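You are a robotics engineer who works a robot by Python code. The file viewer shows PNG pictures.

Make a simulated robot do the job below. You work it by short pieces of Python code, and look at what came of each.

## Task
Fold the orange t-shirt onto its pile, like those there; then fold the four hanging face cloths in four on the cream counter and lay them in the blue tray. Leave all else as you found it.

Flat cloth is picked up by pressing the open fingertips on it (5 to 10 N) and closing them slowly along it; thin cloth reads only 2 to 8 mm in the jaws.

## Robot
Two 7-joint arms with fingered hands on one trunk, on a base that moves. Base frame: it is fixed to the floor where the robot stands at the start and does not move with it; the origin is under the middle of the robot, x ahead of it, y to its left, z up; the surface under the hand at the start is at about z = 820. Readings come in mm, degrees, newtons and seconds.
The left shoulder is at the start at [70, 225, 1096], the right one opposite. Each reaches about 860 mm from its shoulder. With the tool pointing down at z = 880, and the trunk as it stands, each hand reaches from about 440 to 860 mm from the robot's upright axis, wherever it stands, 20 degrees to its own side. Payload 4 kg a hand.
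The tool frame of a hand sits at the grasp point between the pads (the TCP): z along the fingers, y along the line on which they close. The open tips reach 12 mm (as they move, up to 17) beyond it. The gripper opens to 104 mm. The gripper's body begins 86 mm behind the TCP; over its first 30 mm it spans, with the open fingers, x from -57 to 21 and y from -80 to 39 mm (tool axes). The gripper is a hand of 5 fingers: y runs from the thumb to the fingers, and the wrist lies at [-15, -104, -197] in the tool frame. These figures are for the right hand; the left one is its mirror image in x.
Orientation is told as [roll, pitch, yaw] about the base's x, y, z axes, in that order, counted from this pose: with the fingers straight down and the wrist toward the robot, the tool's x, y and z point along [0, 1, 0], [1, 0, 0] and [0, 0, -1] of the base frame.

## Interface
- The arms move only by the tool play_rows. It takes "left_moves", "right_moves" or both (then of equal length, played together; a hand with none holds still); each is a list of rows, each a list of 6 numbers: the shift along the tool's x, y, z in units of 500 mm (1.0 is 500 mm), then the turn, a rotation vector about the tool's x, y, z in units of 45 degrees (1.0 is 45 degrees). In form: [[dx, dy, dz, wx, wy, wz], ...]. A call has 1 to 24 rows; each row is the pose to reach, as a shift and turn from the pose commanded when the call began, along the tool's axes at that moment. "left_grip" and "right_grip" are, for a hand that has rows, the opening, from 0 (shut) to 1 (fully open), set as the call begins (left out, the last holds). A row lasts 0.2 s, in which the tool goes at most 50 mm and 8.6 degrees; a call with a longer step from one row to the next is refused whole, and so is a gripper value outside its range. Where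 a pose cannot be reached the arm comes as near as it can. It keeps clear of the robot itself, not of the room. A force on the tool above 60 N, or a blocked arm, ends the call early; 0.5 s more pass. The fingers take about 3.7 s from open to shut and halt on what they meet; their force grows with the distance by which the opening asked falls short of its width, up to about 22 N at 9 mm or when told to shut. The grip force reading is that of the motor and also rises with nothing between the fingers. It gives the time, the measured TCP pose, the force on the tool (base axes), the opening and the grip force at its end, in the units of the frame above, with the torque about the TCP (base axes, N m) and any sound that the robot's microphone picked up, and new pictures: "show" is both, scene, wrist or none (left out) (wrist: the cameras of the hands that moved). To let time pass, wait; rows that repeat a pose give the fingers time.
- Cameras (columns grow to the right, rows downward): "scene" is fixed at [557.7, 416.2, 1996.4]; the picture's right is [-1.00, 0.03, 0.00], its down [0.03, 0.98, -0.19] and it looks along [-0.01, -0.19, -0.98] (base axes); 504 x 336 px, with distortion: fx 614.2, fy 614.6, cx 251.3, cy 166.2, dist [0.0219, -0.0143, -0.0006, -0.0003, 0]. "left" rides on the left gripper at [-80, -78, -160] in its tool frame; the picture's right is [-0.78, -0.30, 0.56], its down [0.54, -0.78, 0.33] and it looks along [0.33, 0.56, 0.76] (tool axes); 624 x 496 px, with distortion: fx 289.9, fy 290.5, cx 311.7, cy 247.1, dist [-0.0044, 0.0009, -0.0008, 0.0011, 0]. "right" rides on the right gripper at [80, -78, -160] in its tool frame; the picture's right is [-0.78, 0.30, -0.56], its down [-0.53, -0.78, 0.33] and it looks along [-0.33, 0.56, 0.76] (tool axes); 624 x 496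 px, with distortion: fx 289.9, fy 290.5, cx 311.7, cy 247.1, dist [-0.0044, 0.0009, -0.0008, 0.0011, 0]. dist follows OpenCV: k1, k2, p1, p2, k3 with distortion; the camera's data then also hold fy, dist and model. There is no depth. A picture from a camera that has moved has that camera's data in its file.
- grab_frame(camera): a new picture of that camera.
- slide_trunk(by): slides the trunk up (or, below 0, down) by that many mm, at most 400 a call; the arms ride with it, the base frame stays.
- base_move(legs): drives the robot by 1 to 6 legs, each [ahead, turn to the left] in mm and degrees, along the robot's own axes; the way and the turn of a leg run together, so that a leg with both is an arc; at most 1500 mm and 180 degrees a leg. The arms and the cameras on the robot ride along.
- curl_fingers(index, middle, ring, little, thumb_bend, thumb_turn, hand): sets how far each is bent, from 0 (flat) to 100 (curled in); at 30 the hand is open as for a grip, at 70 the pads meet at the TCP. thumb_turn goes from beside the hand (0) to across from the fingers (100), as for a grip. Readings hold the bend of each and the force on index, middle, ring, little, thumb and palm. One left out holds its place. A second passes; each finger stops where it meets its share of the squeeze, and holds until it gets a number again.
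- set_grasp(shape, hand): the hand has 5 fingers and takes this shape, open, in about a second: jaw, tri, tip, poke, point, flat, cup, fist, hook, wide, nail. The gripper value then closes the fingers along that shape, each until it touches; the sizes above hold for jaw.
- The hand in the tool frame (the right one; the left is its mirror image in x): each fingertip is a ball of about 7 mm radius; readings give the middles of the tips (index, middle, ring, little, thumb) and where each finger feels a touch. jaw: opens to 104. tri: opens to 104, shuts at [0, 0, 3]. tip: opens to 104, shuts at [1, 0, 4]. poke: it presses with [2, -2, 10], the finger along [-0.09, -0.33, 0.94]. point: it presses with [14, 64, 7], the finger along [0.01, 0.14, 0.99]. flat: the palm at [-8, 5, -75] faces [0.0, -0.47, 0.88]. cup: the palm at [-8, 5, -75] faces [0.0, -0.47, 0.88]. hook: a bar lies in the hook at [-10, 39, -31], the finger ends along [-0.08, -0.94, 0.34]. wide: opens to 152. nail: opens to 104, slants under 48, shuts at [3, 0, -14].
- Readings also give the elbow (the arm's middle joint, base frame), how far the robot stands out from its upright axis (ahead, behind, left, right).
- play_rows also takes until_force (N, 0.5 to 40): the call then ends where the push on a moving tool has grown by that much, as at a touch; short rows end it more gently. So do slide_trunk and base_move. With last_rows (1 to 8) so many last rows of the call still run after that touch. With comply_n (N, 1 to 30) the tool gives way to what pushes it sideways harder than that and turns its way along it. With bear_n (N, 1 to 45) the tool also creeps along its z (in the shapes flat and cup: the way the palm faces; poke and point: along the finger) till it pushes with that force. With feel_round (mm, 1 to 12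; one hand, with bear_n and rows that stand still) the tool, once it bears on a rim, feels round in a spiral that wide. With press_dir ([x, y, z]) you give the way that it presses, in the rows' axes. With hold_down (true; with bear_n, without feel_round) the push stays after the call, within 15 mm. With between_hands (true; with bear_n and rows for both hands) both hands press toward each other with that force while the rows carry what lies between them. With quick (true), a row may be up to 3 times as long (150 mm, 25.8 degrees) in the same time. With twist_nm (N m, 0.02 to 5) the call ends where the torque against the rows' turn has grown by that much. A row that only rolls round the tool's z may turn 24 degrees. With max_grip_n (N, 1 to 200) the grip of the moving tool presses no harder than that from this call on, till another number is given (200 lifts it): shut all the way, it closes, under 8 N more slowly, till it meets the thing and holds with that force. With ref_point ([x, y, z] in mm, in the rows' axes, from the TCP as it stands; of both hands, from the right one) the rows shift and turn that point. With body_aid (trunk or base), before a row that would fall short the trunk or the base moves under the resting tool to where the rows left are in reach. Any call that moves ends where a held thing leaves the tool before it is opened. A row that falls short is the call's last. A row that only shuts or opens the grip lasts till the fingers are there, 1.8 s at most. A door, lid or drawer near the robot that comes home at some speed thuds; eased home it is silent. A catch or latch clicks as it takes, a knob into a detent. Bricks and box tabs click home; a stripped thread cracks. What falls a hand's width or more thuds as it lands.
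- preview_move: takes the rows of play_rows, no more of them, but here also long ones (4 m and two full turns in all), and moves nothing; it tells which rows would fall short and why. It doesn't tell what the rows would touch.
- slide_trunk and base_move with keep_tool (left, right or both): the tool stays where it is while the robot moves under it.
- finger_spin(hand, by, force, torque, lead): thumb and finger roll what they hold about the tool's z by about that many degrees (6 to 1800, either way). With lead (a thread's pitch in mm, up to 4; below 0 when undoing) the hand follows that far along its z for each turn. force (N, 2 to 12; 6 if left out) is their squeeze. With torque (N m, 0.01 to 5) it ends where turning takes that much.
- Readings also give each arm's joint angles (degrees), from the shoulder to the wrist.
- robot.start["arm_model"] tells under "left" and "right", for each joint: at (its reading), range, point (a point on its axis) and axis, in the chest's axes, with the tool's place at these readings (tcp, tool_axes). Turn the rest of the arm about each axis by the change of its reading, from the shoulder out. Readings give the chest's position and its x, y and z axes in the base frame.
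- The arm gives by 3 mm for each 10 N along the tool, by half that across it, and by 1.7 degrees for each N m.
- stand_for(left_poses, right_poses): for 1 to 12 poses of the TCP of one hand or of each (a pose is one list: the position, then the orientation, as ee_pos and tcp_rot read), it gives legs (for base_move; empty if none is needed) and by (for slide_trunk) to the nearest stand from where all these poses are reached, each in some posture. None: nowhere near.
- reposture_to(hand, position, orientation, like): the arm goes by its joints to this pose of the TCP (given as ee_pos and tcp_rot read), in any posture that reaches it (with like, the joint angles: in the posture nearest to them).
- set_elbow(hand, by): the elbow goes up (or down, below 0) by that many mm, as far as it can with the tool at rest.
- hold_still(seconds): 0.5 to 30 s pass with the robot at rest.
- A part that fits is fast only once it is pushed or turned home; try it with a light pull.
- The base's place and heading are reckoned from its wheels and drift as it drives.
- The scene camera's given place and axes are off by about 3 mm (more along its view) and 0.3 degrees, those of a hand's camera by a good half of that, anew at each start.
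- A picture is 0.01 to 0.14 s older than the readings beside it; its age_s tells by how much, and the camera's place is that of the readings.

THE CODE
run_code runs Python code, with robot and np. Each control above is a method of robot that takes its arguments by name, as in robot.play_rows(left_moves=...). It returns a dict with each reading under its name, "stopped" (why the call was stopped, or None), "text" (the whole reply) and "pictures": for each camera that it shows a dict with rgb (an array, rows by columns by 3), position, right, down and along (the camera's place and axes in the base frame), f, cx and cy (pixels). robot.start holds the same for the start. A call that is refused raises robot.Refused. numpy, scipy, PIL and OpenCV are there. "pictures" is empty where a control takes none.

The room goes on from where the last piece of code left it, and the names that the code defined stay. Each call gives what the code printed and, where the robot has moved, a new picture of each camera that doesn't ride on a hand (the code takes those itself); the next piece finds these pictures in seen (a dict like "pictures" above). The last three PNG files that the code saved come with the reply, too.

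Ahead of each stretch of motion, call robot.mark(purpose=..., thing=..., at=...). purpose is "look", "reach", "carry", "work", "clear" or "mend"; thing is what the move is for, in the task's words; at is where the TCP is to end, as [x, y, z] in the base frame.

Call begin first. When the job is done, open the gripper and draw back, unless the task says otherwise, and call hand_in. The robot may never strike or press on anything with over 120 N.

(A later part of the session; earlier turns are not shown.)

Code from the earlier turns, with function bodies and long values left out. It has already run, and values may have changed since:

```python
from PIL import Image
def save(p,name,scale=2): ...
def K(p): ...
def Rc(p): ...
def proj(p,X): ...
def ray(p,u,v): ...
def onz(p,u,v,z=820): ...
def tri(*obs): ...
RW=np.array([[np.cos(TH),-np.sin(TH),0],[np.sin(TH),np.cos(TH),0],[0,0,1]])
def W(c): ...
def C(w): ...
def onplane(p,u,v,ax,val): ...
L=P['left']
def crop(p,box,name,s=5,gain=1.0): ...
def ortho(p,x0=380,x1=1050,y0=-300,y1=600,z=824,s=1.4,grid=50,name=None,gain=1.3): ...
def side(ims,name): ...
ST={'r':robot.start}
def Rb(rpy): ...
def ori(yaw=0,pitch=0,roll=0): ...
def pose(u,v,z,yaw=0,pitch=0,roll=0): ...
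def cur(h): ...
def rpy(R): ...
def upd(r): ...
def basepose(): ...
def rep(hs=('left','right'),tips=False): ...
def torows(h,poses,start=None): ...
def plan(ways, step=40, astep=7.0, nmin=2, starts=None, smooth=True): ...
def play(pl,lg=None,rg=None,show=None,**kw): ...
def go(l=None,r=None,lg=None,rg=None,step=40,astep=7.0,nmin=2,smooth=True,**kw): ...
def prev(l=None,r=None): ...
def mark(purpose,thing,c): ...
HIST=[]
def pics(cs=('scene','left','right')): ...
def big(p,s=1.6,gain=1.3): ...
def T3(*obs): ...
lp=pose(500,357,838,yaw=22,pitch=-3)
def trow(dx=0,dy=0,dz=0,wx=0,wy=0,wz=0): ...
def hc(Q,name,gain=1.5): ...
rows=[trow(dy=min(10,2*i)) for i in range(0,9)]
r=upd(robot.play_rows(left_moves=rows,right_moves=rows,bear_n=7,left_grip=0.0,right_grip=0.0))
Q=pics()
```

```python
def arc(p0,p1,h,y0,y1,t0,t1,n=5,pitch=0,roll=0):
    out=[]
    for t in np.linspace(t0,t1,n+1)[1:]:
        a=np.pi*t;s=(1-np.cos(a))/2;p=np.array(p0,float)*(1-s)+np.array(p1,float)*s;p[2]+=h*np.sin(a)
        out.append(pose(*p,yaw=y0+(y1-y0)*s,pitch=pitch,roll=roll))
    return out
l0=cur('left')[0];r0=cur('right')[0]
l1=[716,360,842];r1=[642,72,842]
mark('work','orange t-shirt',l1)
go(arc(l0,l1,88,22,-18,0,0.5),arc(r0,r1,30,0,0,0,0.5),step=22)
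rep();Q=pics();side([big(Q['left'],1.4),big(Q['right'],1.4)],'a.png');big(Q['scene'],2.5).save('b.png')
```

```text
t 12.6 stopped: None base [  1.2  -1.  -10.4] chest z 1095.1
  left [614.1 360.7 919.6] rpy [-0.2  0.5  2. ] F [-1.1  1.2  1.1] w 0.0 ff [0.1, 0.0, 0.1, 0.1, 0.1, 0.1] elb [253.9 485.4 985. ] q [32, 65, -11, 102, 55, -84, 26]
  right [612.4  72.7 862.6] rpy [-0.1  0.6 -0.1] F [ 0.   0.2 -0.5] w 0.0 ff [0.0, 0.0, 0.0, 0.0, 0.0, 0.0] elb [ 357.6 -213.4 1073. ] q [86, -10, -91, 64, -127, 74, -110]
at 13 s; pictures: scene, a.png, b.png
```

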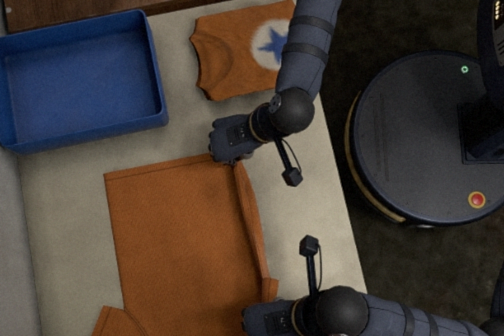

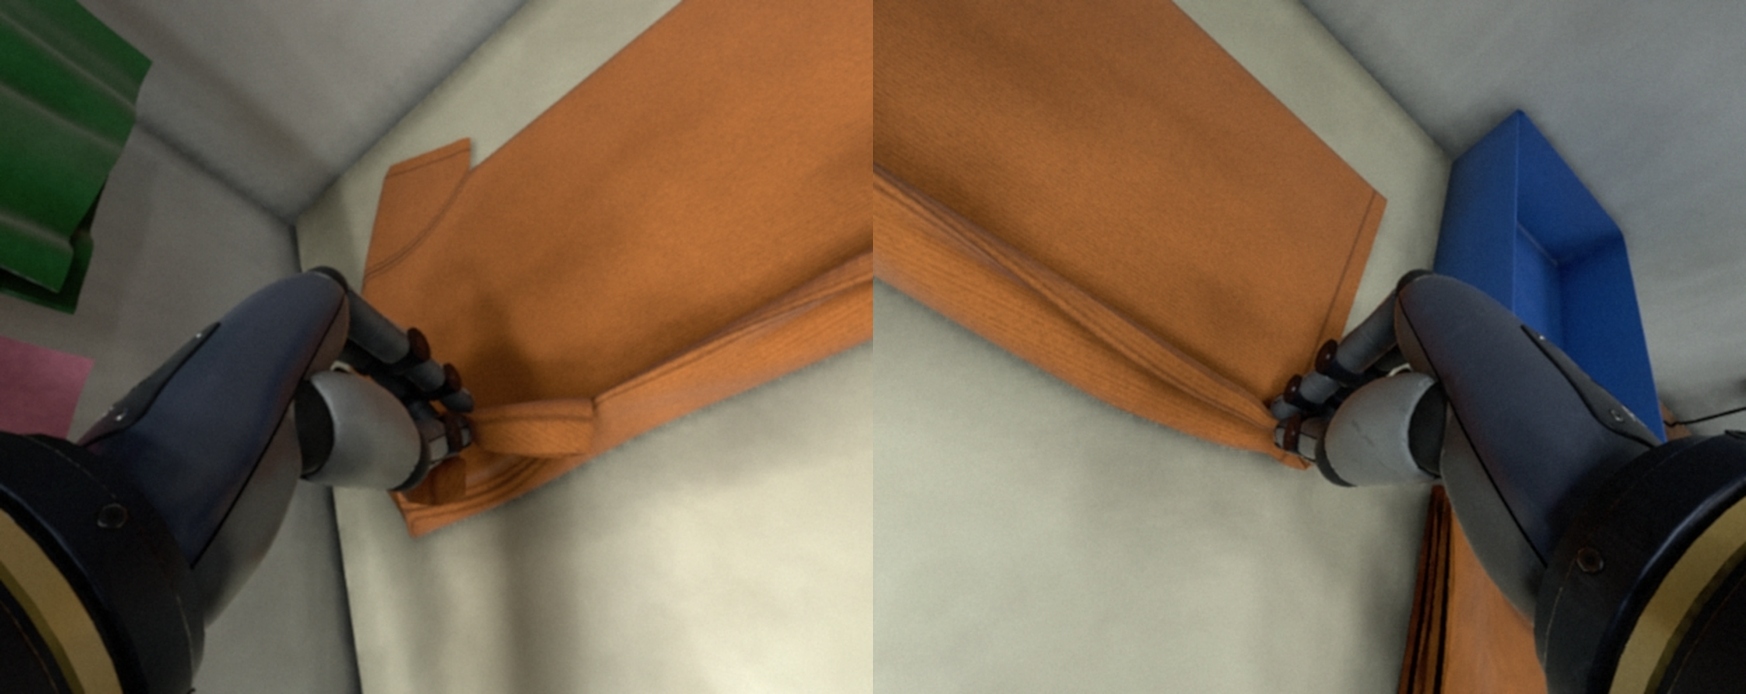

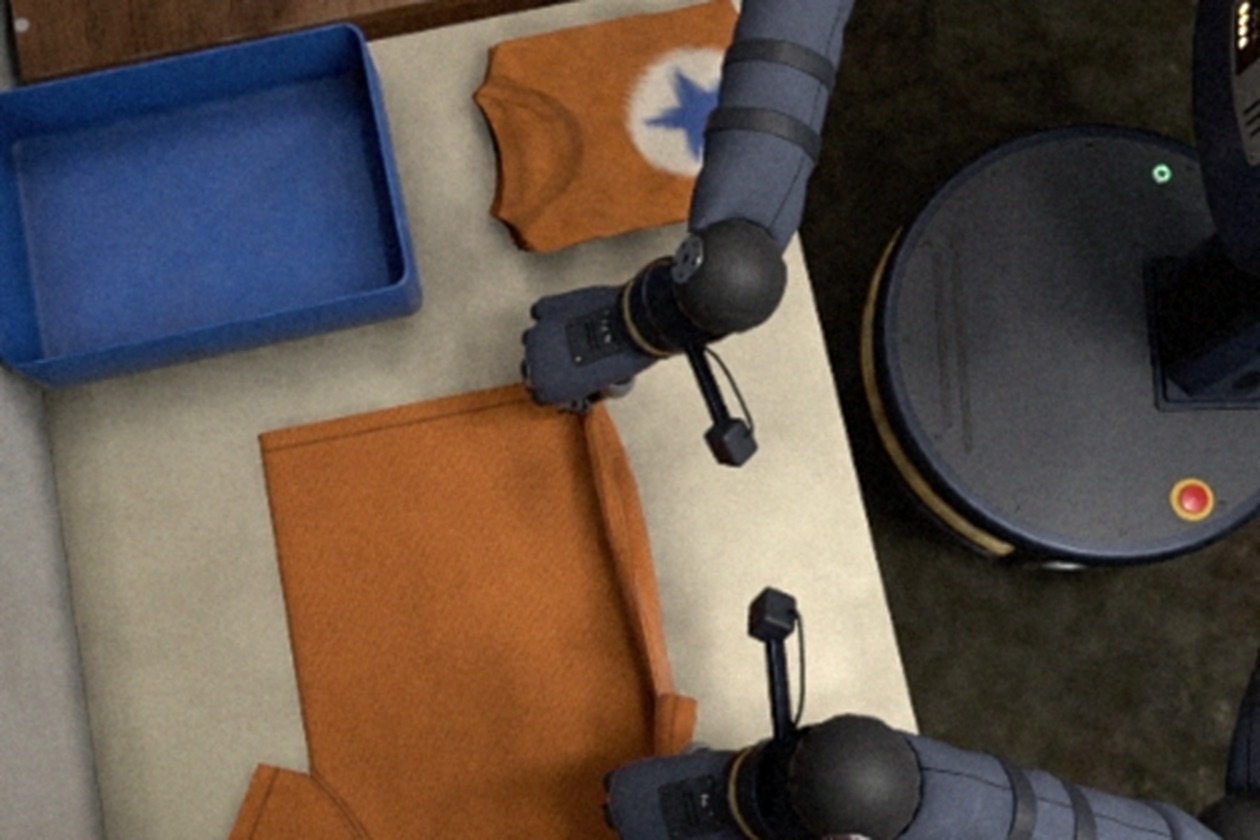

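```python
l1=[722,360,845];r1=[650,72,845]
go(arc(l0,l1,82,22,-18,0.5,1),arc(r0,r1,28,0,0,0.5,1),step=22)
rep();Q=pics();side([big(Q['left'],1.4),big(Q['right'],1.4)],'a.png')
side([ortho(Q['left'],500,950,150,550,z=826,s=1.5,grid=20),ortho(Q['scene'],500,950,0,420,z=826,s=1.5,grid=20),ortho(Q['right'],500,950,0,330,z=826,s=1.5,grid=20)],'b.png')
```

```text
t 15.1 stopped: None base [  1.2  -1.  -10.4] chest z 1095.1
  left [721.8 360.7 844.6] rpy [  0.    0.1 -17.7] F [ 1.8 -0.   0. ] w 0.0 ff [0.0, 0.0, 0.0, 0.0, 0.0, 0.1] elb [327.1 418.3 961. ] q [48, 49, -21, 67, 58, -71, -13]
  right [649.9  71.8 844.8] rpy [-0.2  0.1 -0.1] F [1.1 0.1 0. ] w 0.0 ff [0.1, 0.0, 0.1, 0.0, 0.0, 0.0] elb [ 354.4 -186.4 1064. ] q [84, -15, -92, 51, -127, 67, -117]
at 16 s; pictures: scene, a.png, b.png
```

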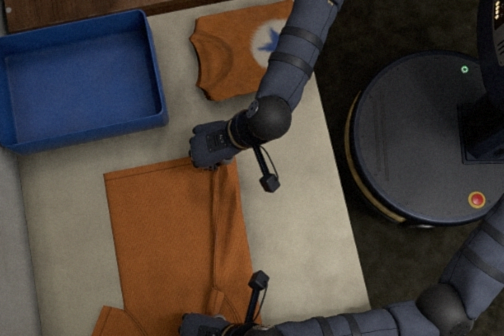

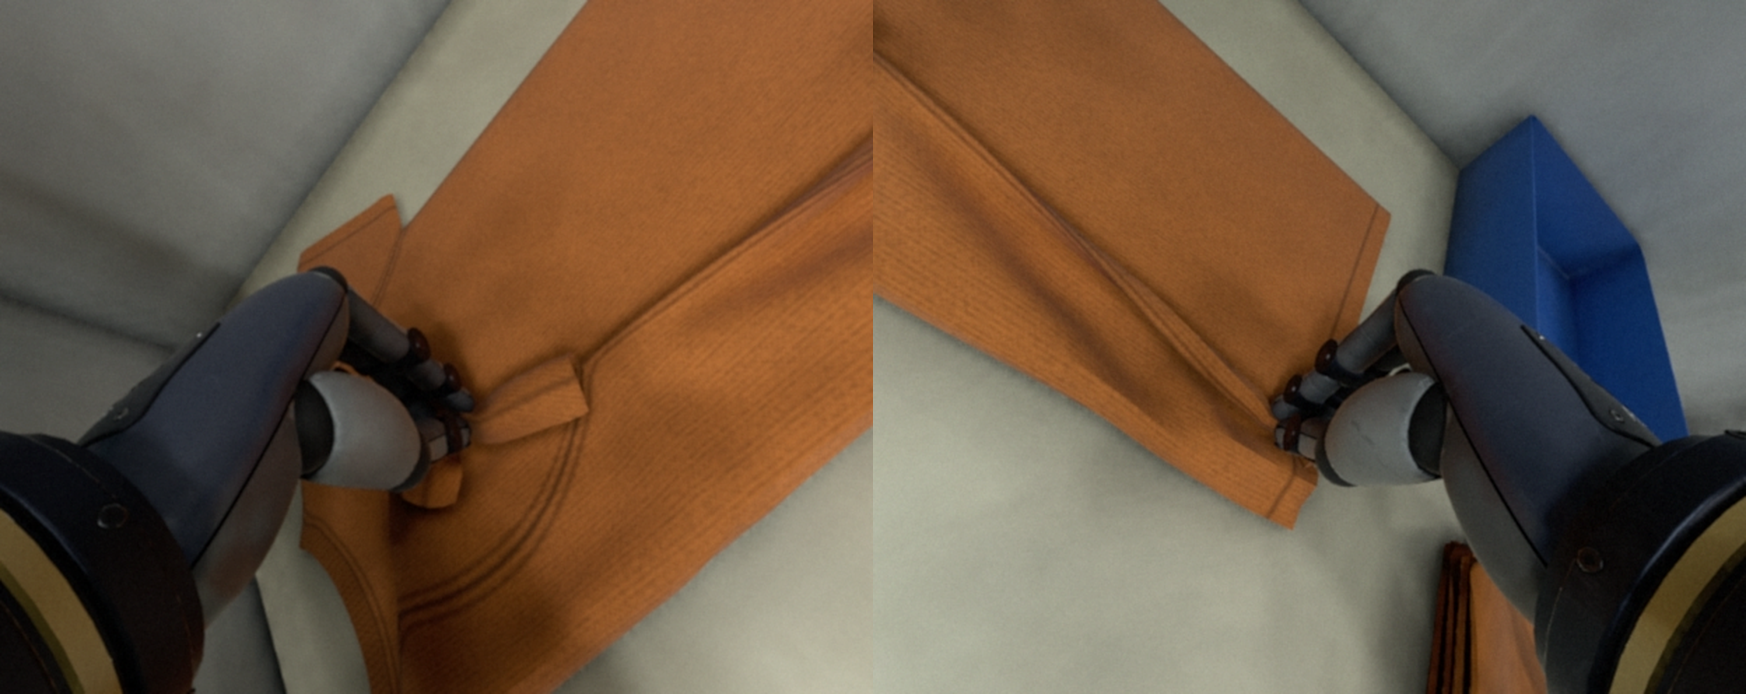

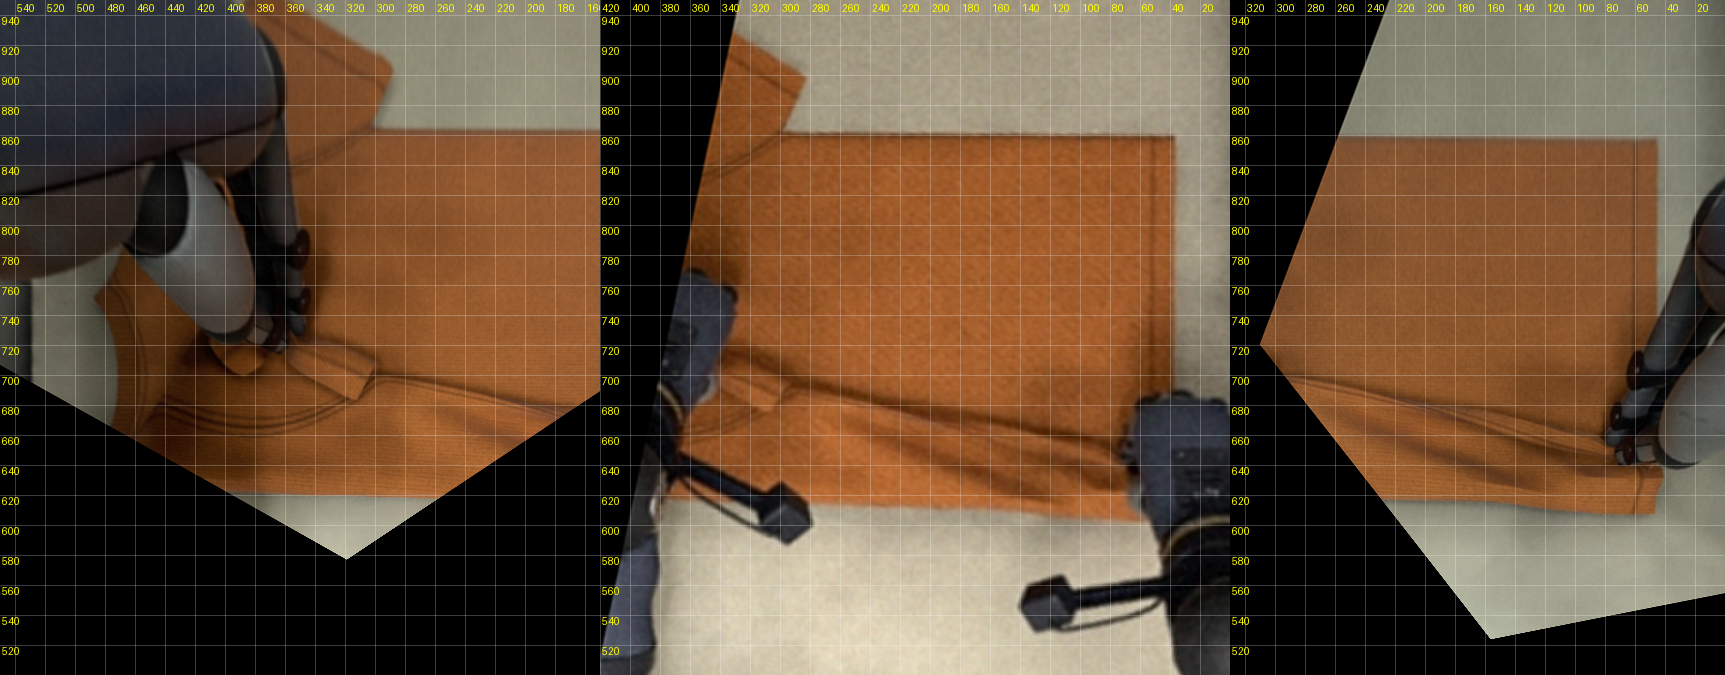

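```python
go(pose(722,360,842,-18),pose(659,72,842),nmin=2)
mark('clear','orange t-shirt',[740,355,842])
go(pose(737,355,842,-18),pose(675,72,842),lg=0.3,rg=0.3,nmin=7)
rep();Q=pics();side([big(Q['left'],1.4),big(Q['right'],1.4)],'a.png');hc(Q,'b.png')
```

```text
t 18.5 stopped: None base [  1.2  -1.  -10.4] chest z 1095.1
  left [737.  355.6 841.2] rpy [ -0.    0.1 -18.2] F [-0.5 -2.  -1.8] w 31.3 ff [0.0, 0.0, 0.1, 0.0, 0.0, 0.0] elb [340.8 404.6 964. ] q [51, 46, -22, 62, 57, -71, -15]
  right [674.8  72.2 842.2] rpy [-0.1  0.2 -0. ] F [1.1 2.1 0. ] w 31.3 ff [0.1, 0.0, 0.0, 0.1, 0.0, 0.0] elb [ 349.2 -159.  1062. ] q [84, -20, -91, 38, -124, 63, -124]
at 19 s; pictures: scene, a.png, b.png
```

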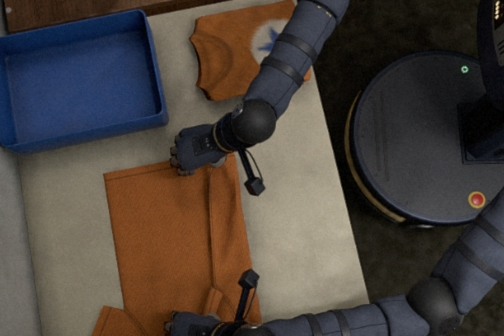

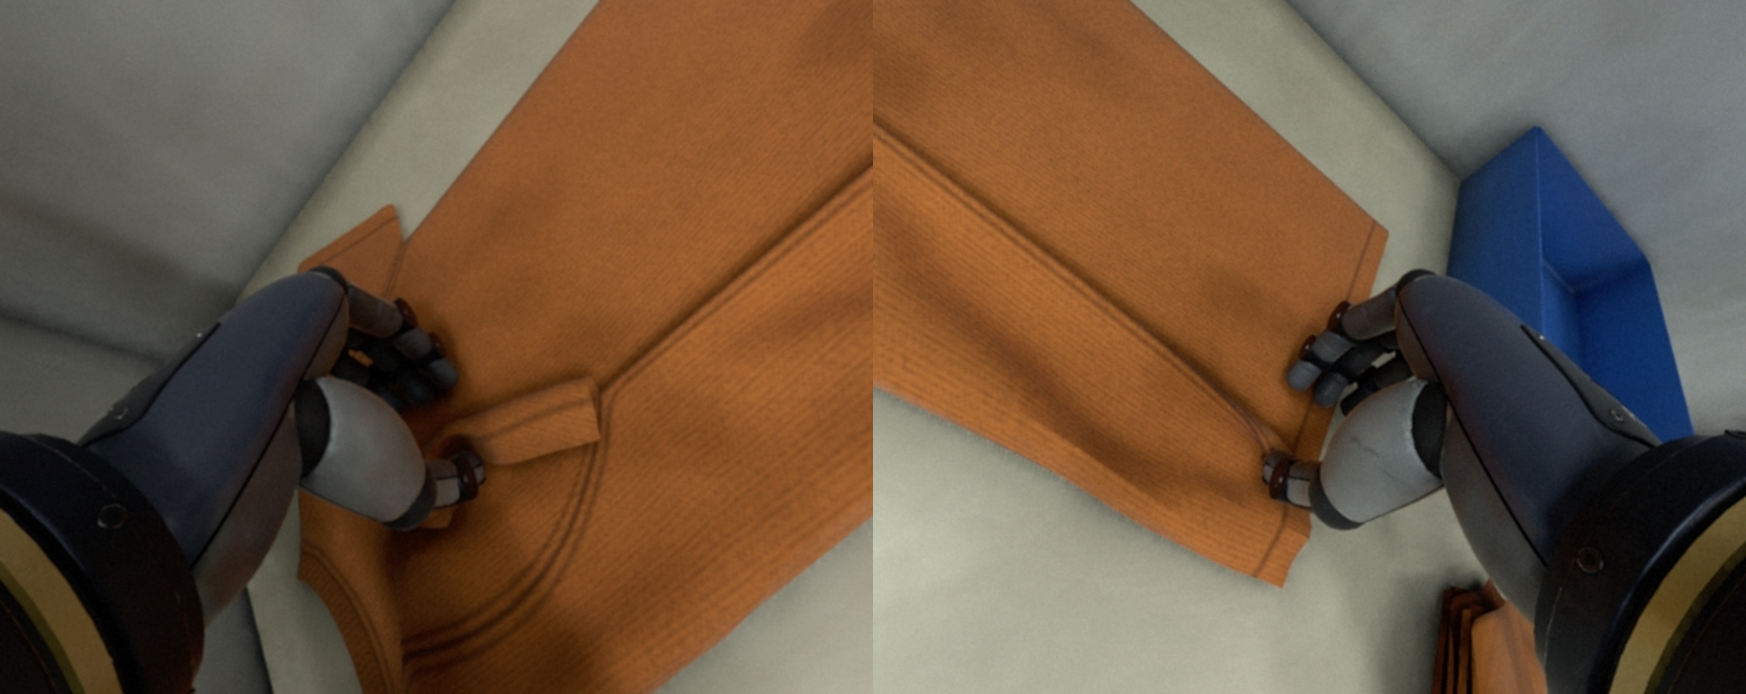

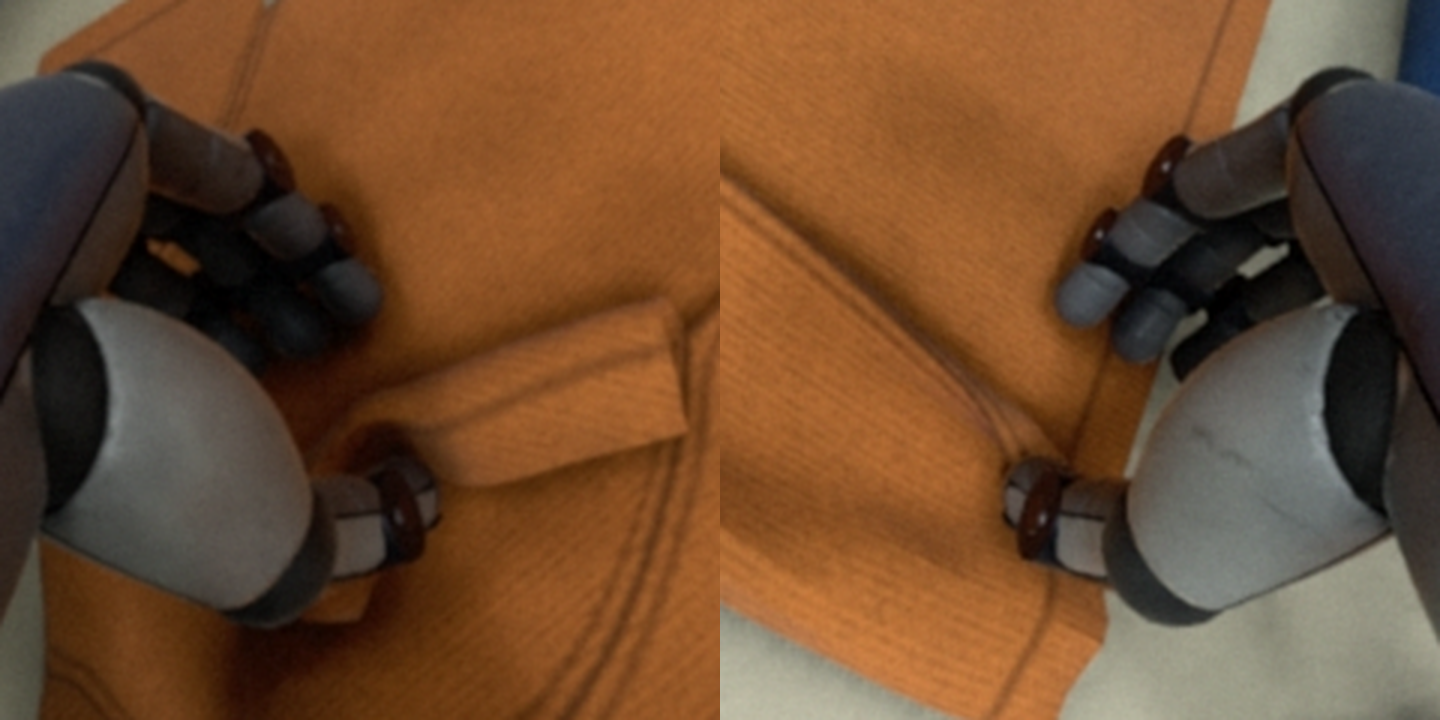

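```python
lw=[pose(765,348,843,-15),pose(778,345,870,-10)];rw=[pose(690,72,843),pose(692,70,870)]
prev(lw,rw)
mark('clear','orange t-shirt',lw[-1])
go(lw,rw,step=14)
rep();Q=pics();side([big(Q['left'],1.4),big(Q['right'],1.4)],'a.png')
side([ortho(Q['left'],500,950,150,550,z=826,s=1.5,grid=20),ortho(Q['scene'],500,950,0,420,z=826,s=1.5,grid=20),ortho(Q['right'],500,950,0,330,z=826,s=1.5,grid=20)],'b.png')
```

```text
right hand would fall short: row 1, 2 (row 1: the arm would meet the robot's body; short by 9.0 mm and 0.0 degrees; no clear posture reaches the last pose from here; it does with the base 100.0 mm ahead and 0.0 to the left; it does with the tool turned by [12.0, -9.0, 0.0] degrees about the base axes; with body_aid the robot looks for a place from which the rows are in reach)
t 19.4 stopped: None base [  1.2  -1.  -10.4] chest z 1095.1
  left [756.9 350.1 842.4] rpy [ -0.1   0.2 -16.2] F [2.7 0.3 0.1] w 31.3 ff [0.0, 0.0, 0.0, 0.1, 0.0, 0.1] elb [358.2 388.2 972. ] q [56, 43, -24, 56, 55, -70, -15]
  right [680.   72.3 841.9] rpy [-0.1  0.2 -0. ] F [ 0.6 -0.4 -0.1] w 31.3 ff [0.0, 0.0, 0.0, 0.0, 0.1, 0.0] elb [ 347.5 -151.6 1062. ] q [84, -21, -91, 35, -124, 62, -126]
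at 20 s; pictures: scene, a.png, b.png
```

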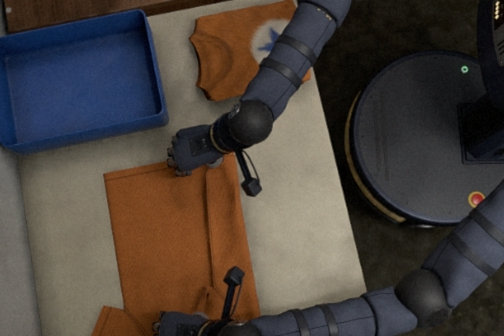

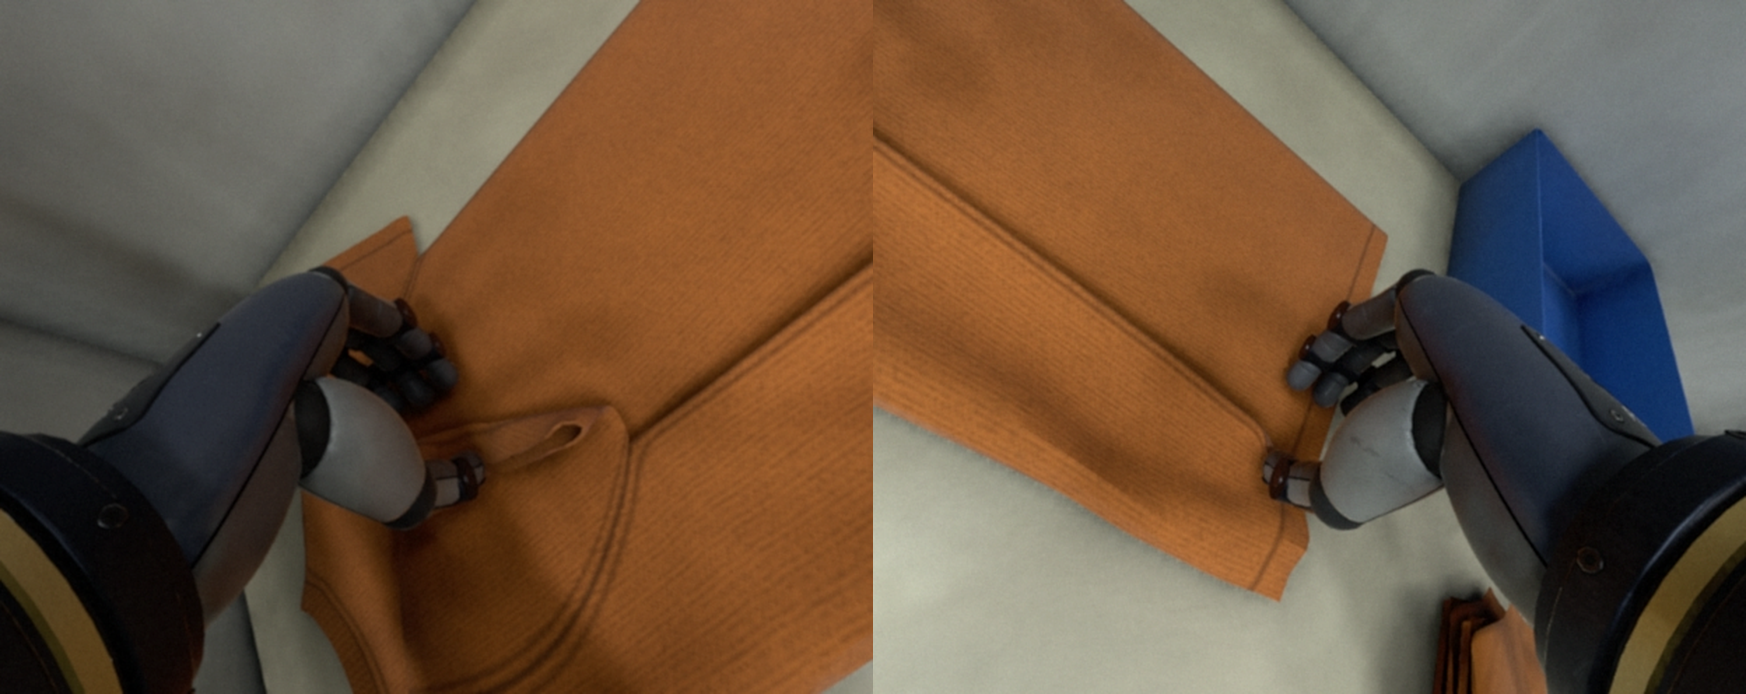

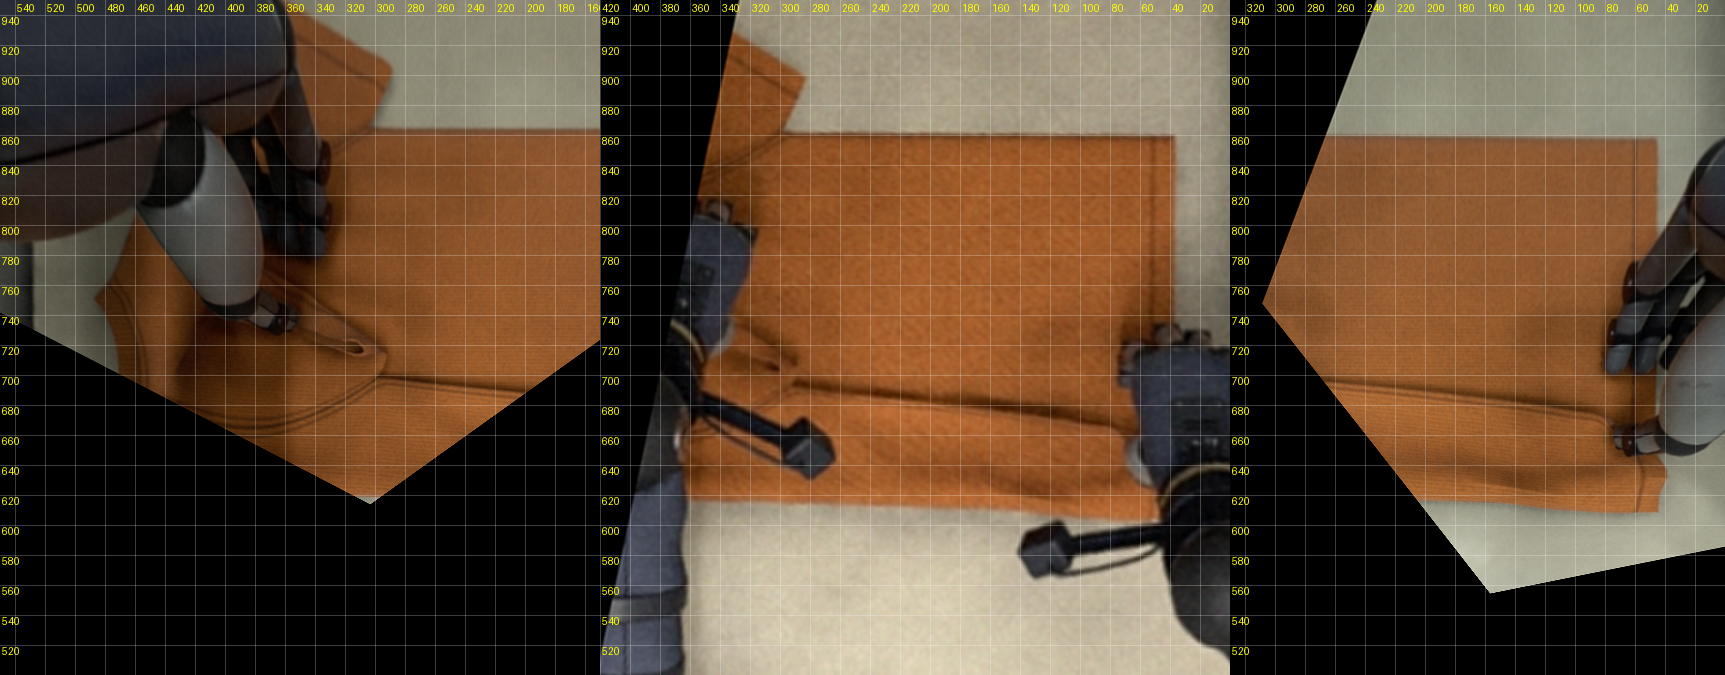

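```python
def play(pl,lg=None,rg=None,show=None,tol=6,**kw):
    n=len(next(iter(pl.values())));k=int(np.ceil(n/24));m=int(np.ceil(n/k))
    for i in range(0,n,m):
        a={h+'_moves':torows(h,pl[h][i:i+m]) for h in pl}
        if lg is not None: a['left_grip']=float(lg)
        if rg is not None: a['right_grip']=float(rg)
        r=upd(robot.play_rows(**a,**kw))
        if r['stopped']: print('STOP',r['stopped']);ST['ok']=False;return r
        e=max(np.linalg.norm(cur(h)[0]-pl[h][i:i+m][-1][0]) for h in pl)
        if e>tol and 'bear_n' not in kw and 'until_force' not in kw:
            print('OFF by',round(e,1),[x for x in r['text'].split('\n') if 'short' in x]);ST['ok']=False;return r
    ST['ok']=True
    return r
def reach_ok(l=None,r=None,quiet=False):
    a={}
    if l is not None:a['left_moves']=torows('left',l if isinstance(l,list) else [l])
    if r is not None:a['right_moves']=torows('right',r if isinstance(r,list) else [r])
    t=robot.preview_move(**a)['text'];ok='every row is in reach' in t
    if not ok and not quiet: print('\n'.join(x for x in t.split('\n') if 'fingertips' not in x))
    return ok
lw=[pose(785,343,843,-15,-4),pose(800,340,875,-10,-10)];rw=[pose(703,72,845,0,-12),pose(712,70,875,0,-18)]
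if reach_ok(lw,rw):
    go(lw,rw,step=14)
rep();Q=pics();side([big(Q['left'],1.4),big(Q['right'],1.4)],'a.png')
side([ortho(Q['left'],500,950,150,550,z=826,s=1.5,grid=20),ortho(Q['scene'],500,950,0,420,z=826,s=1.5,grid=20),ortho(Q['right'],500,950,0,330,z=826,s=1.5,grid=20)],'b.png')
```

```text
t 21.4 stopped: None base [  1.2  -1.  -10.4] chest z 1095.1
  left [799.3 340.4 874.7] rpy [  0.1 -10.1  -9.9] F [-0.3  1.1 -0.8] w 31.3 ff [0.1, 0.0, 0.1, 0.0, 0.1, 0.1] elb [365.3 376.8 972. ] q [57, 41, -22, 56, 49, -61, -8]
  right [711.6  69.9 875.9] rpy [ -0.1 -18.    0.1] F [ 1.4  0.4 -0.3] w 31.3 ff [0.0, 0.0, 0.0, 0.0, 0.0, 0.1] elb [ 354.1 -182.3 1072. ] q [86, -16, -98, 48, -141, 56, -106]
at 21 s; pictures: scene, a.png, b.png
```

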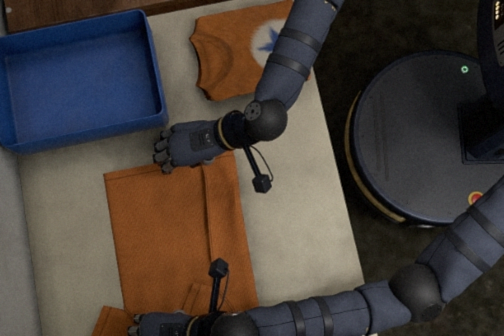

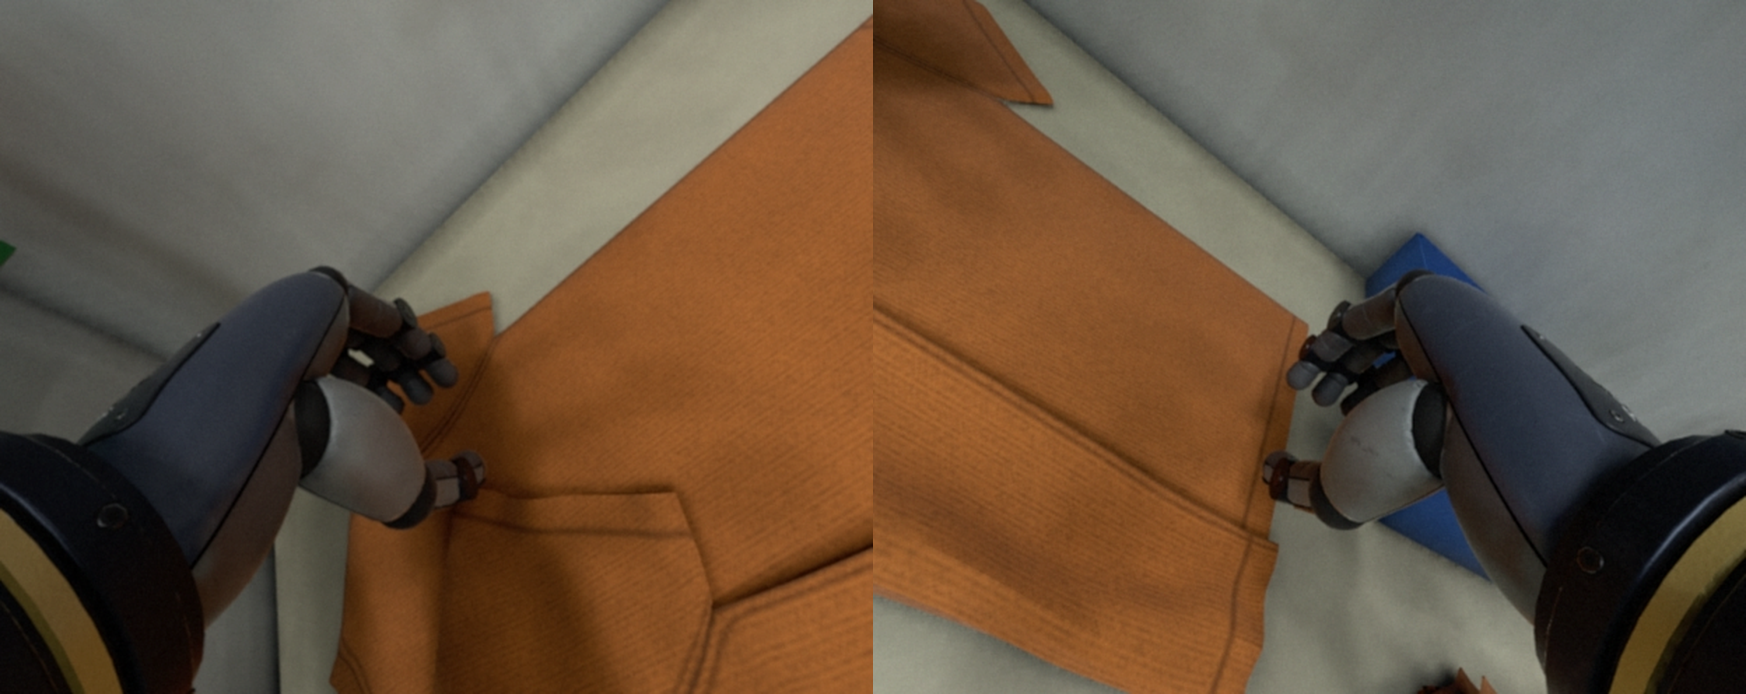

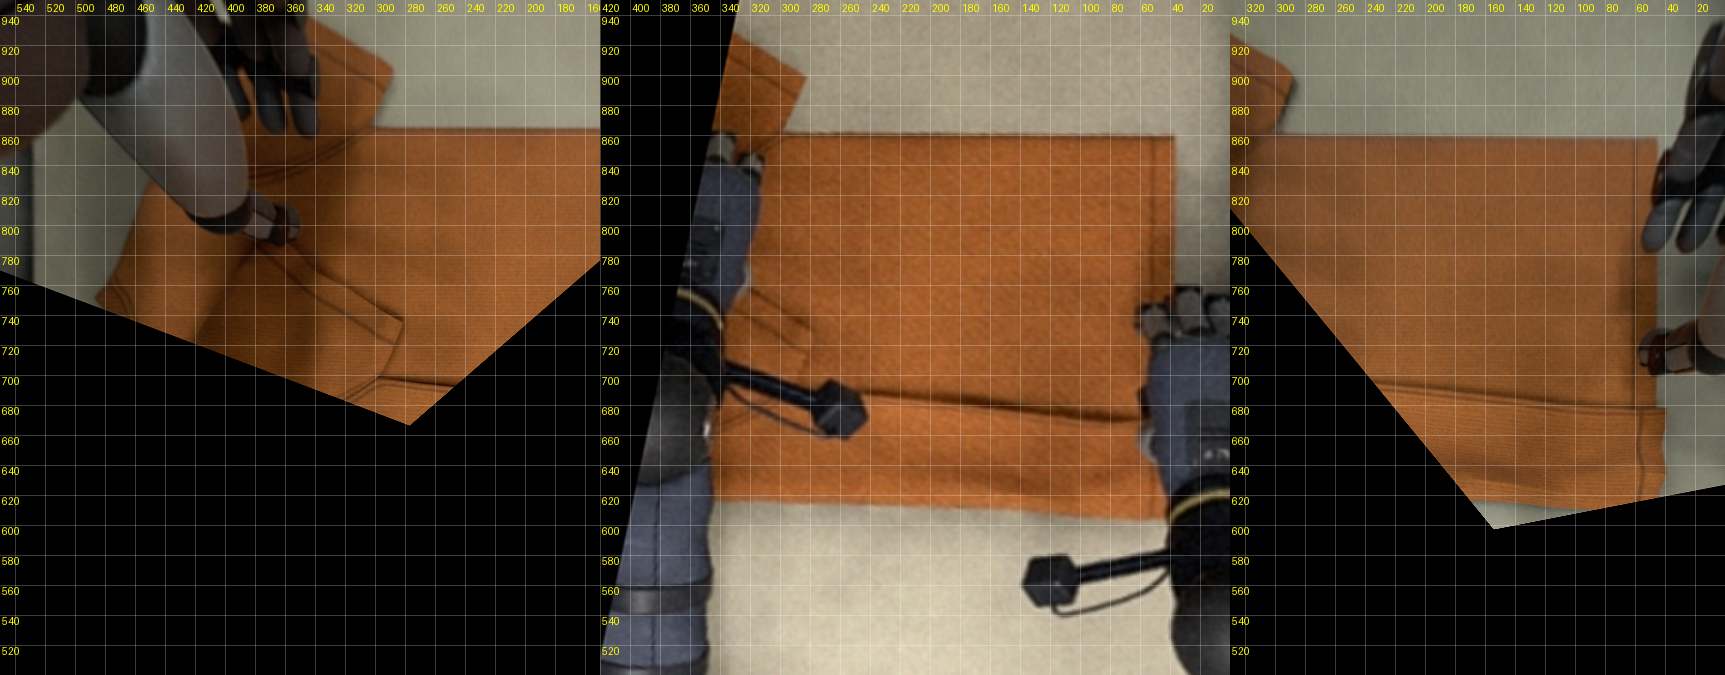

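```python
for i,h in enumerate(HIST):
    if 'left' in h: print(i,C(h['left']['position']))
L2=HIST[5]['left']
print(T3((L,362/2,388/2),(L2,92/1.4,360/1.4)))
print(T3((L,305/2,195/2),(L2,150/1.4,63/1.4)))
print(T3((L,322/2,342/2),(L2,60/1.4,292/1.4)))
crop(L2,(0,0,140,330),'a.png',4,2.2)
crop(L,(0,0,220,250),'b.png',5,2.2)
def toB(p): 
    return [float(x) for x in list(W(p[0]))+list(rpy(RW@p[1]))]
print(robot.stand_for(left_poses=[toB(pose(922,355,832,-15)),toB(pose(640,350,845,15))],right_poses=[toB(pose(842,70,832)),toB(pose(700,70,845))])['text'])
```

```text
0 [ 384.2  318.6 1164.2]
1 [ 450.8  253.1 1021. ]
2 [457.3 252.9 991.9]
3 [465.1 256.3 992.6]
4 [465.1 256.3 992.6]
5 [ 540.6  277.9 1080.1]
6 [ 623.3  308.2 1004.9]
7 [ 638.1  303.2 1001. ]
8 [ 660.   294.6 1002.1]
9 [ 682.5  278.7 1018.2]
(array([ 661. ,  446.7, 1030.3]), [0.4, 0.4])
(array([ 924.5,  443.9, 1036.3]), [0.6, 0.6])
(array([ 691.7,  448.5, 1046.2]), [0.8, 0.8])
legs: [[0.0, 33.7], [270.4, 0.0], [0.0, -33.7]]
by: 100.0
at 21 s; pictures: scene, a.png, b.png
```

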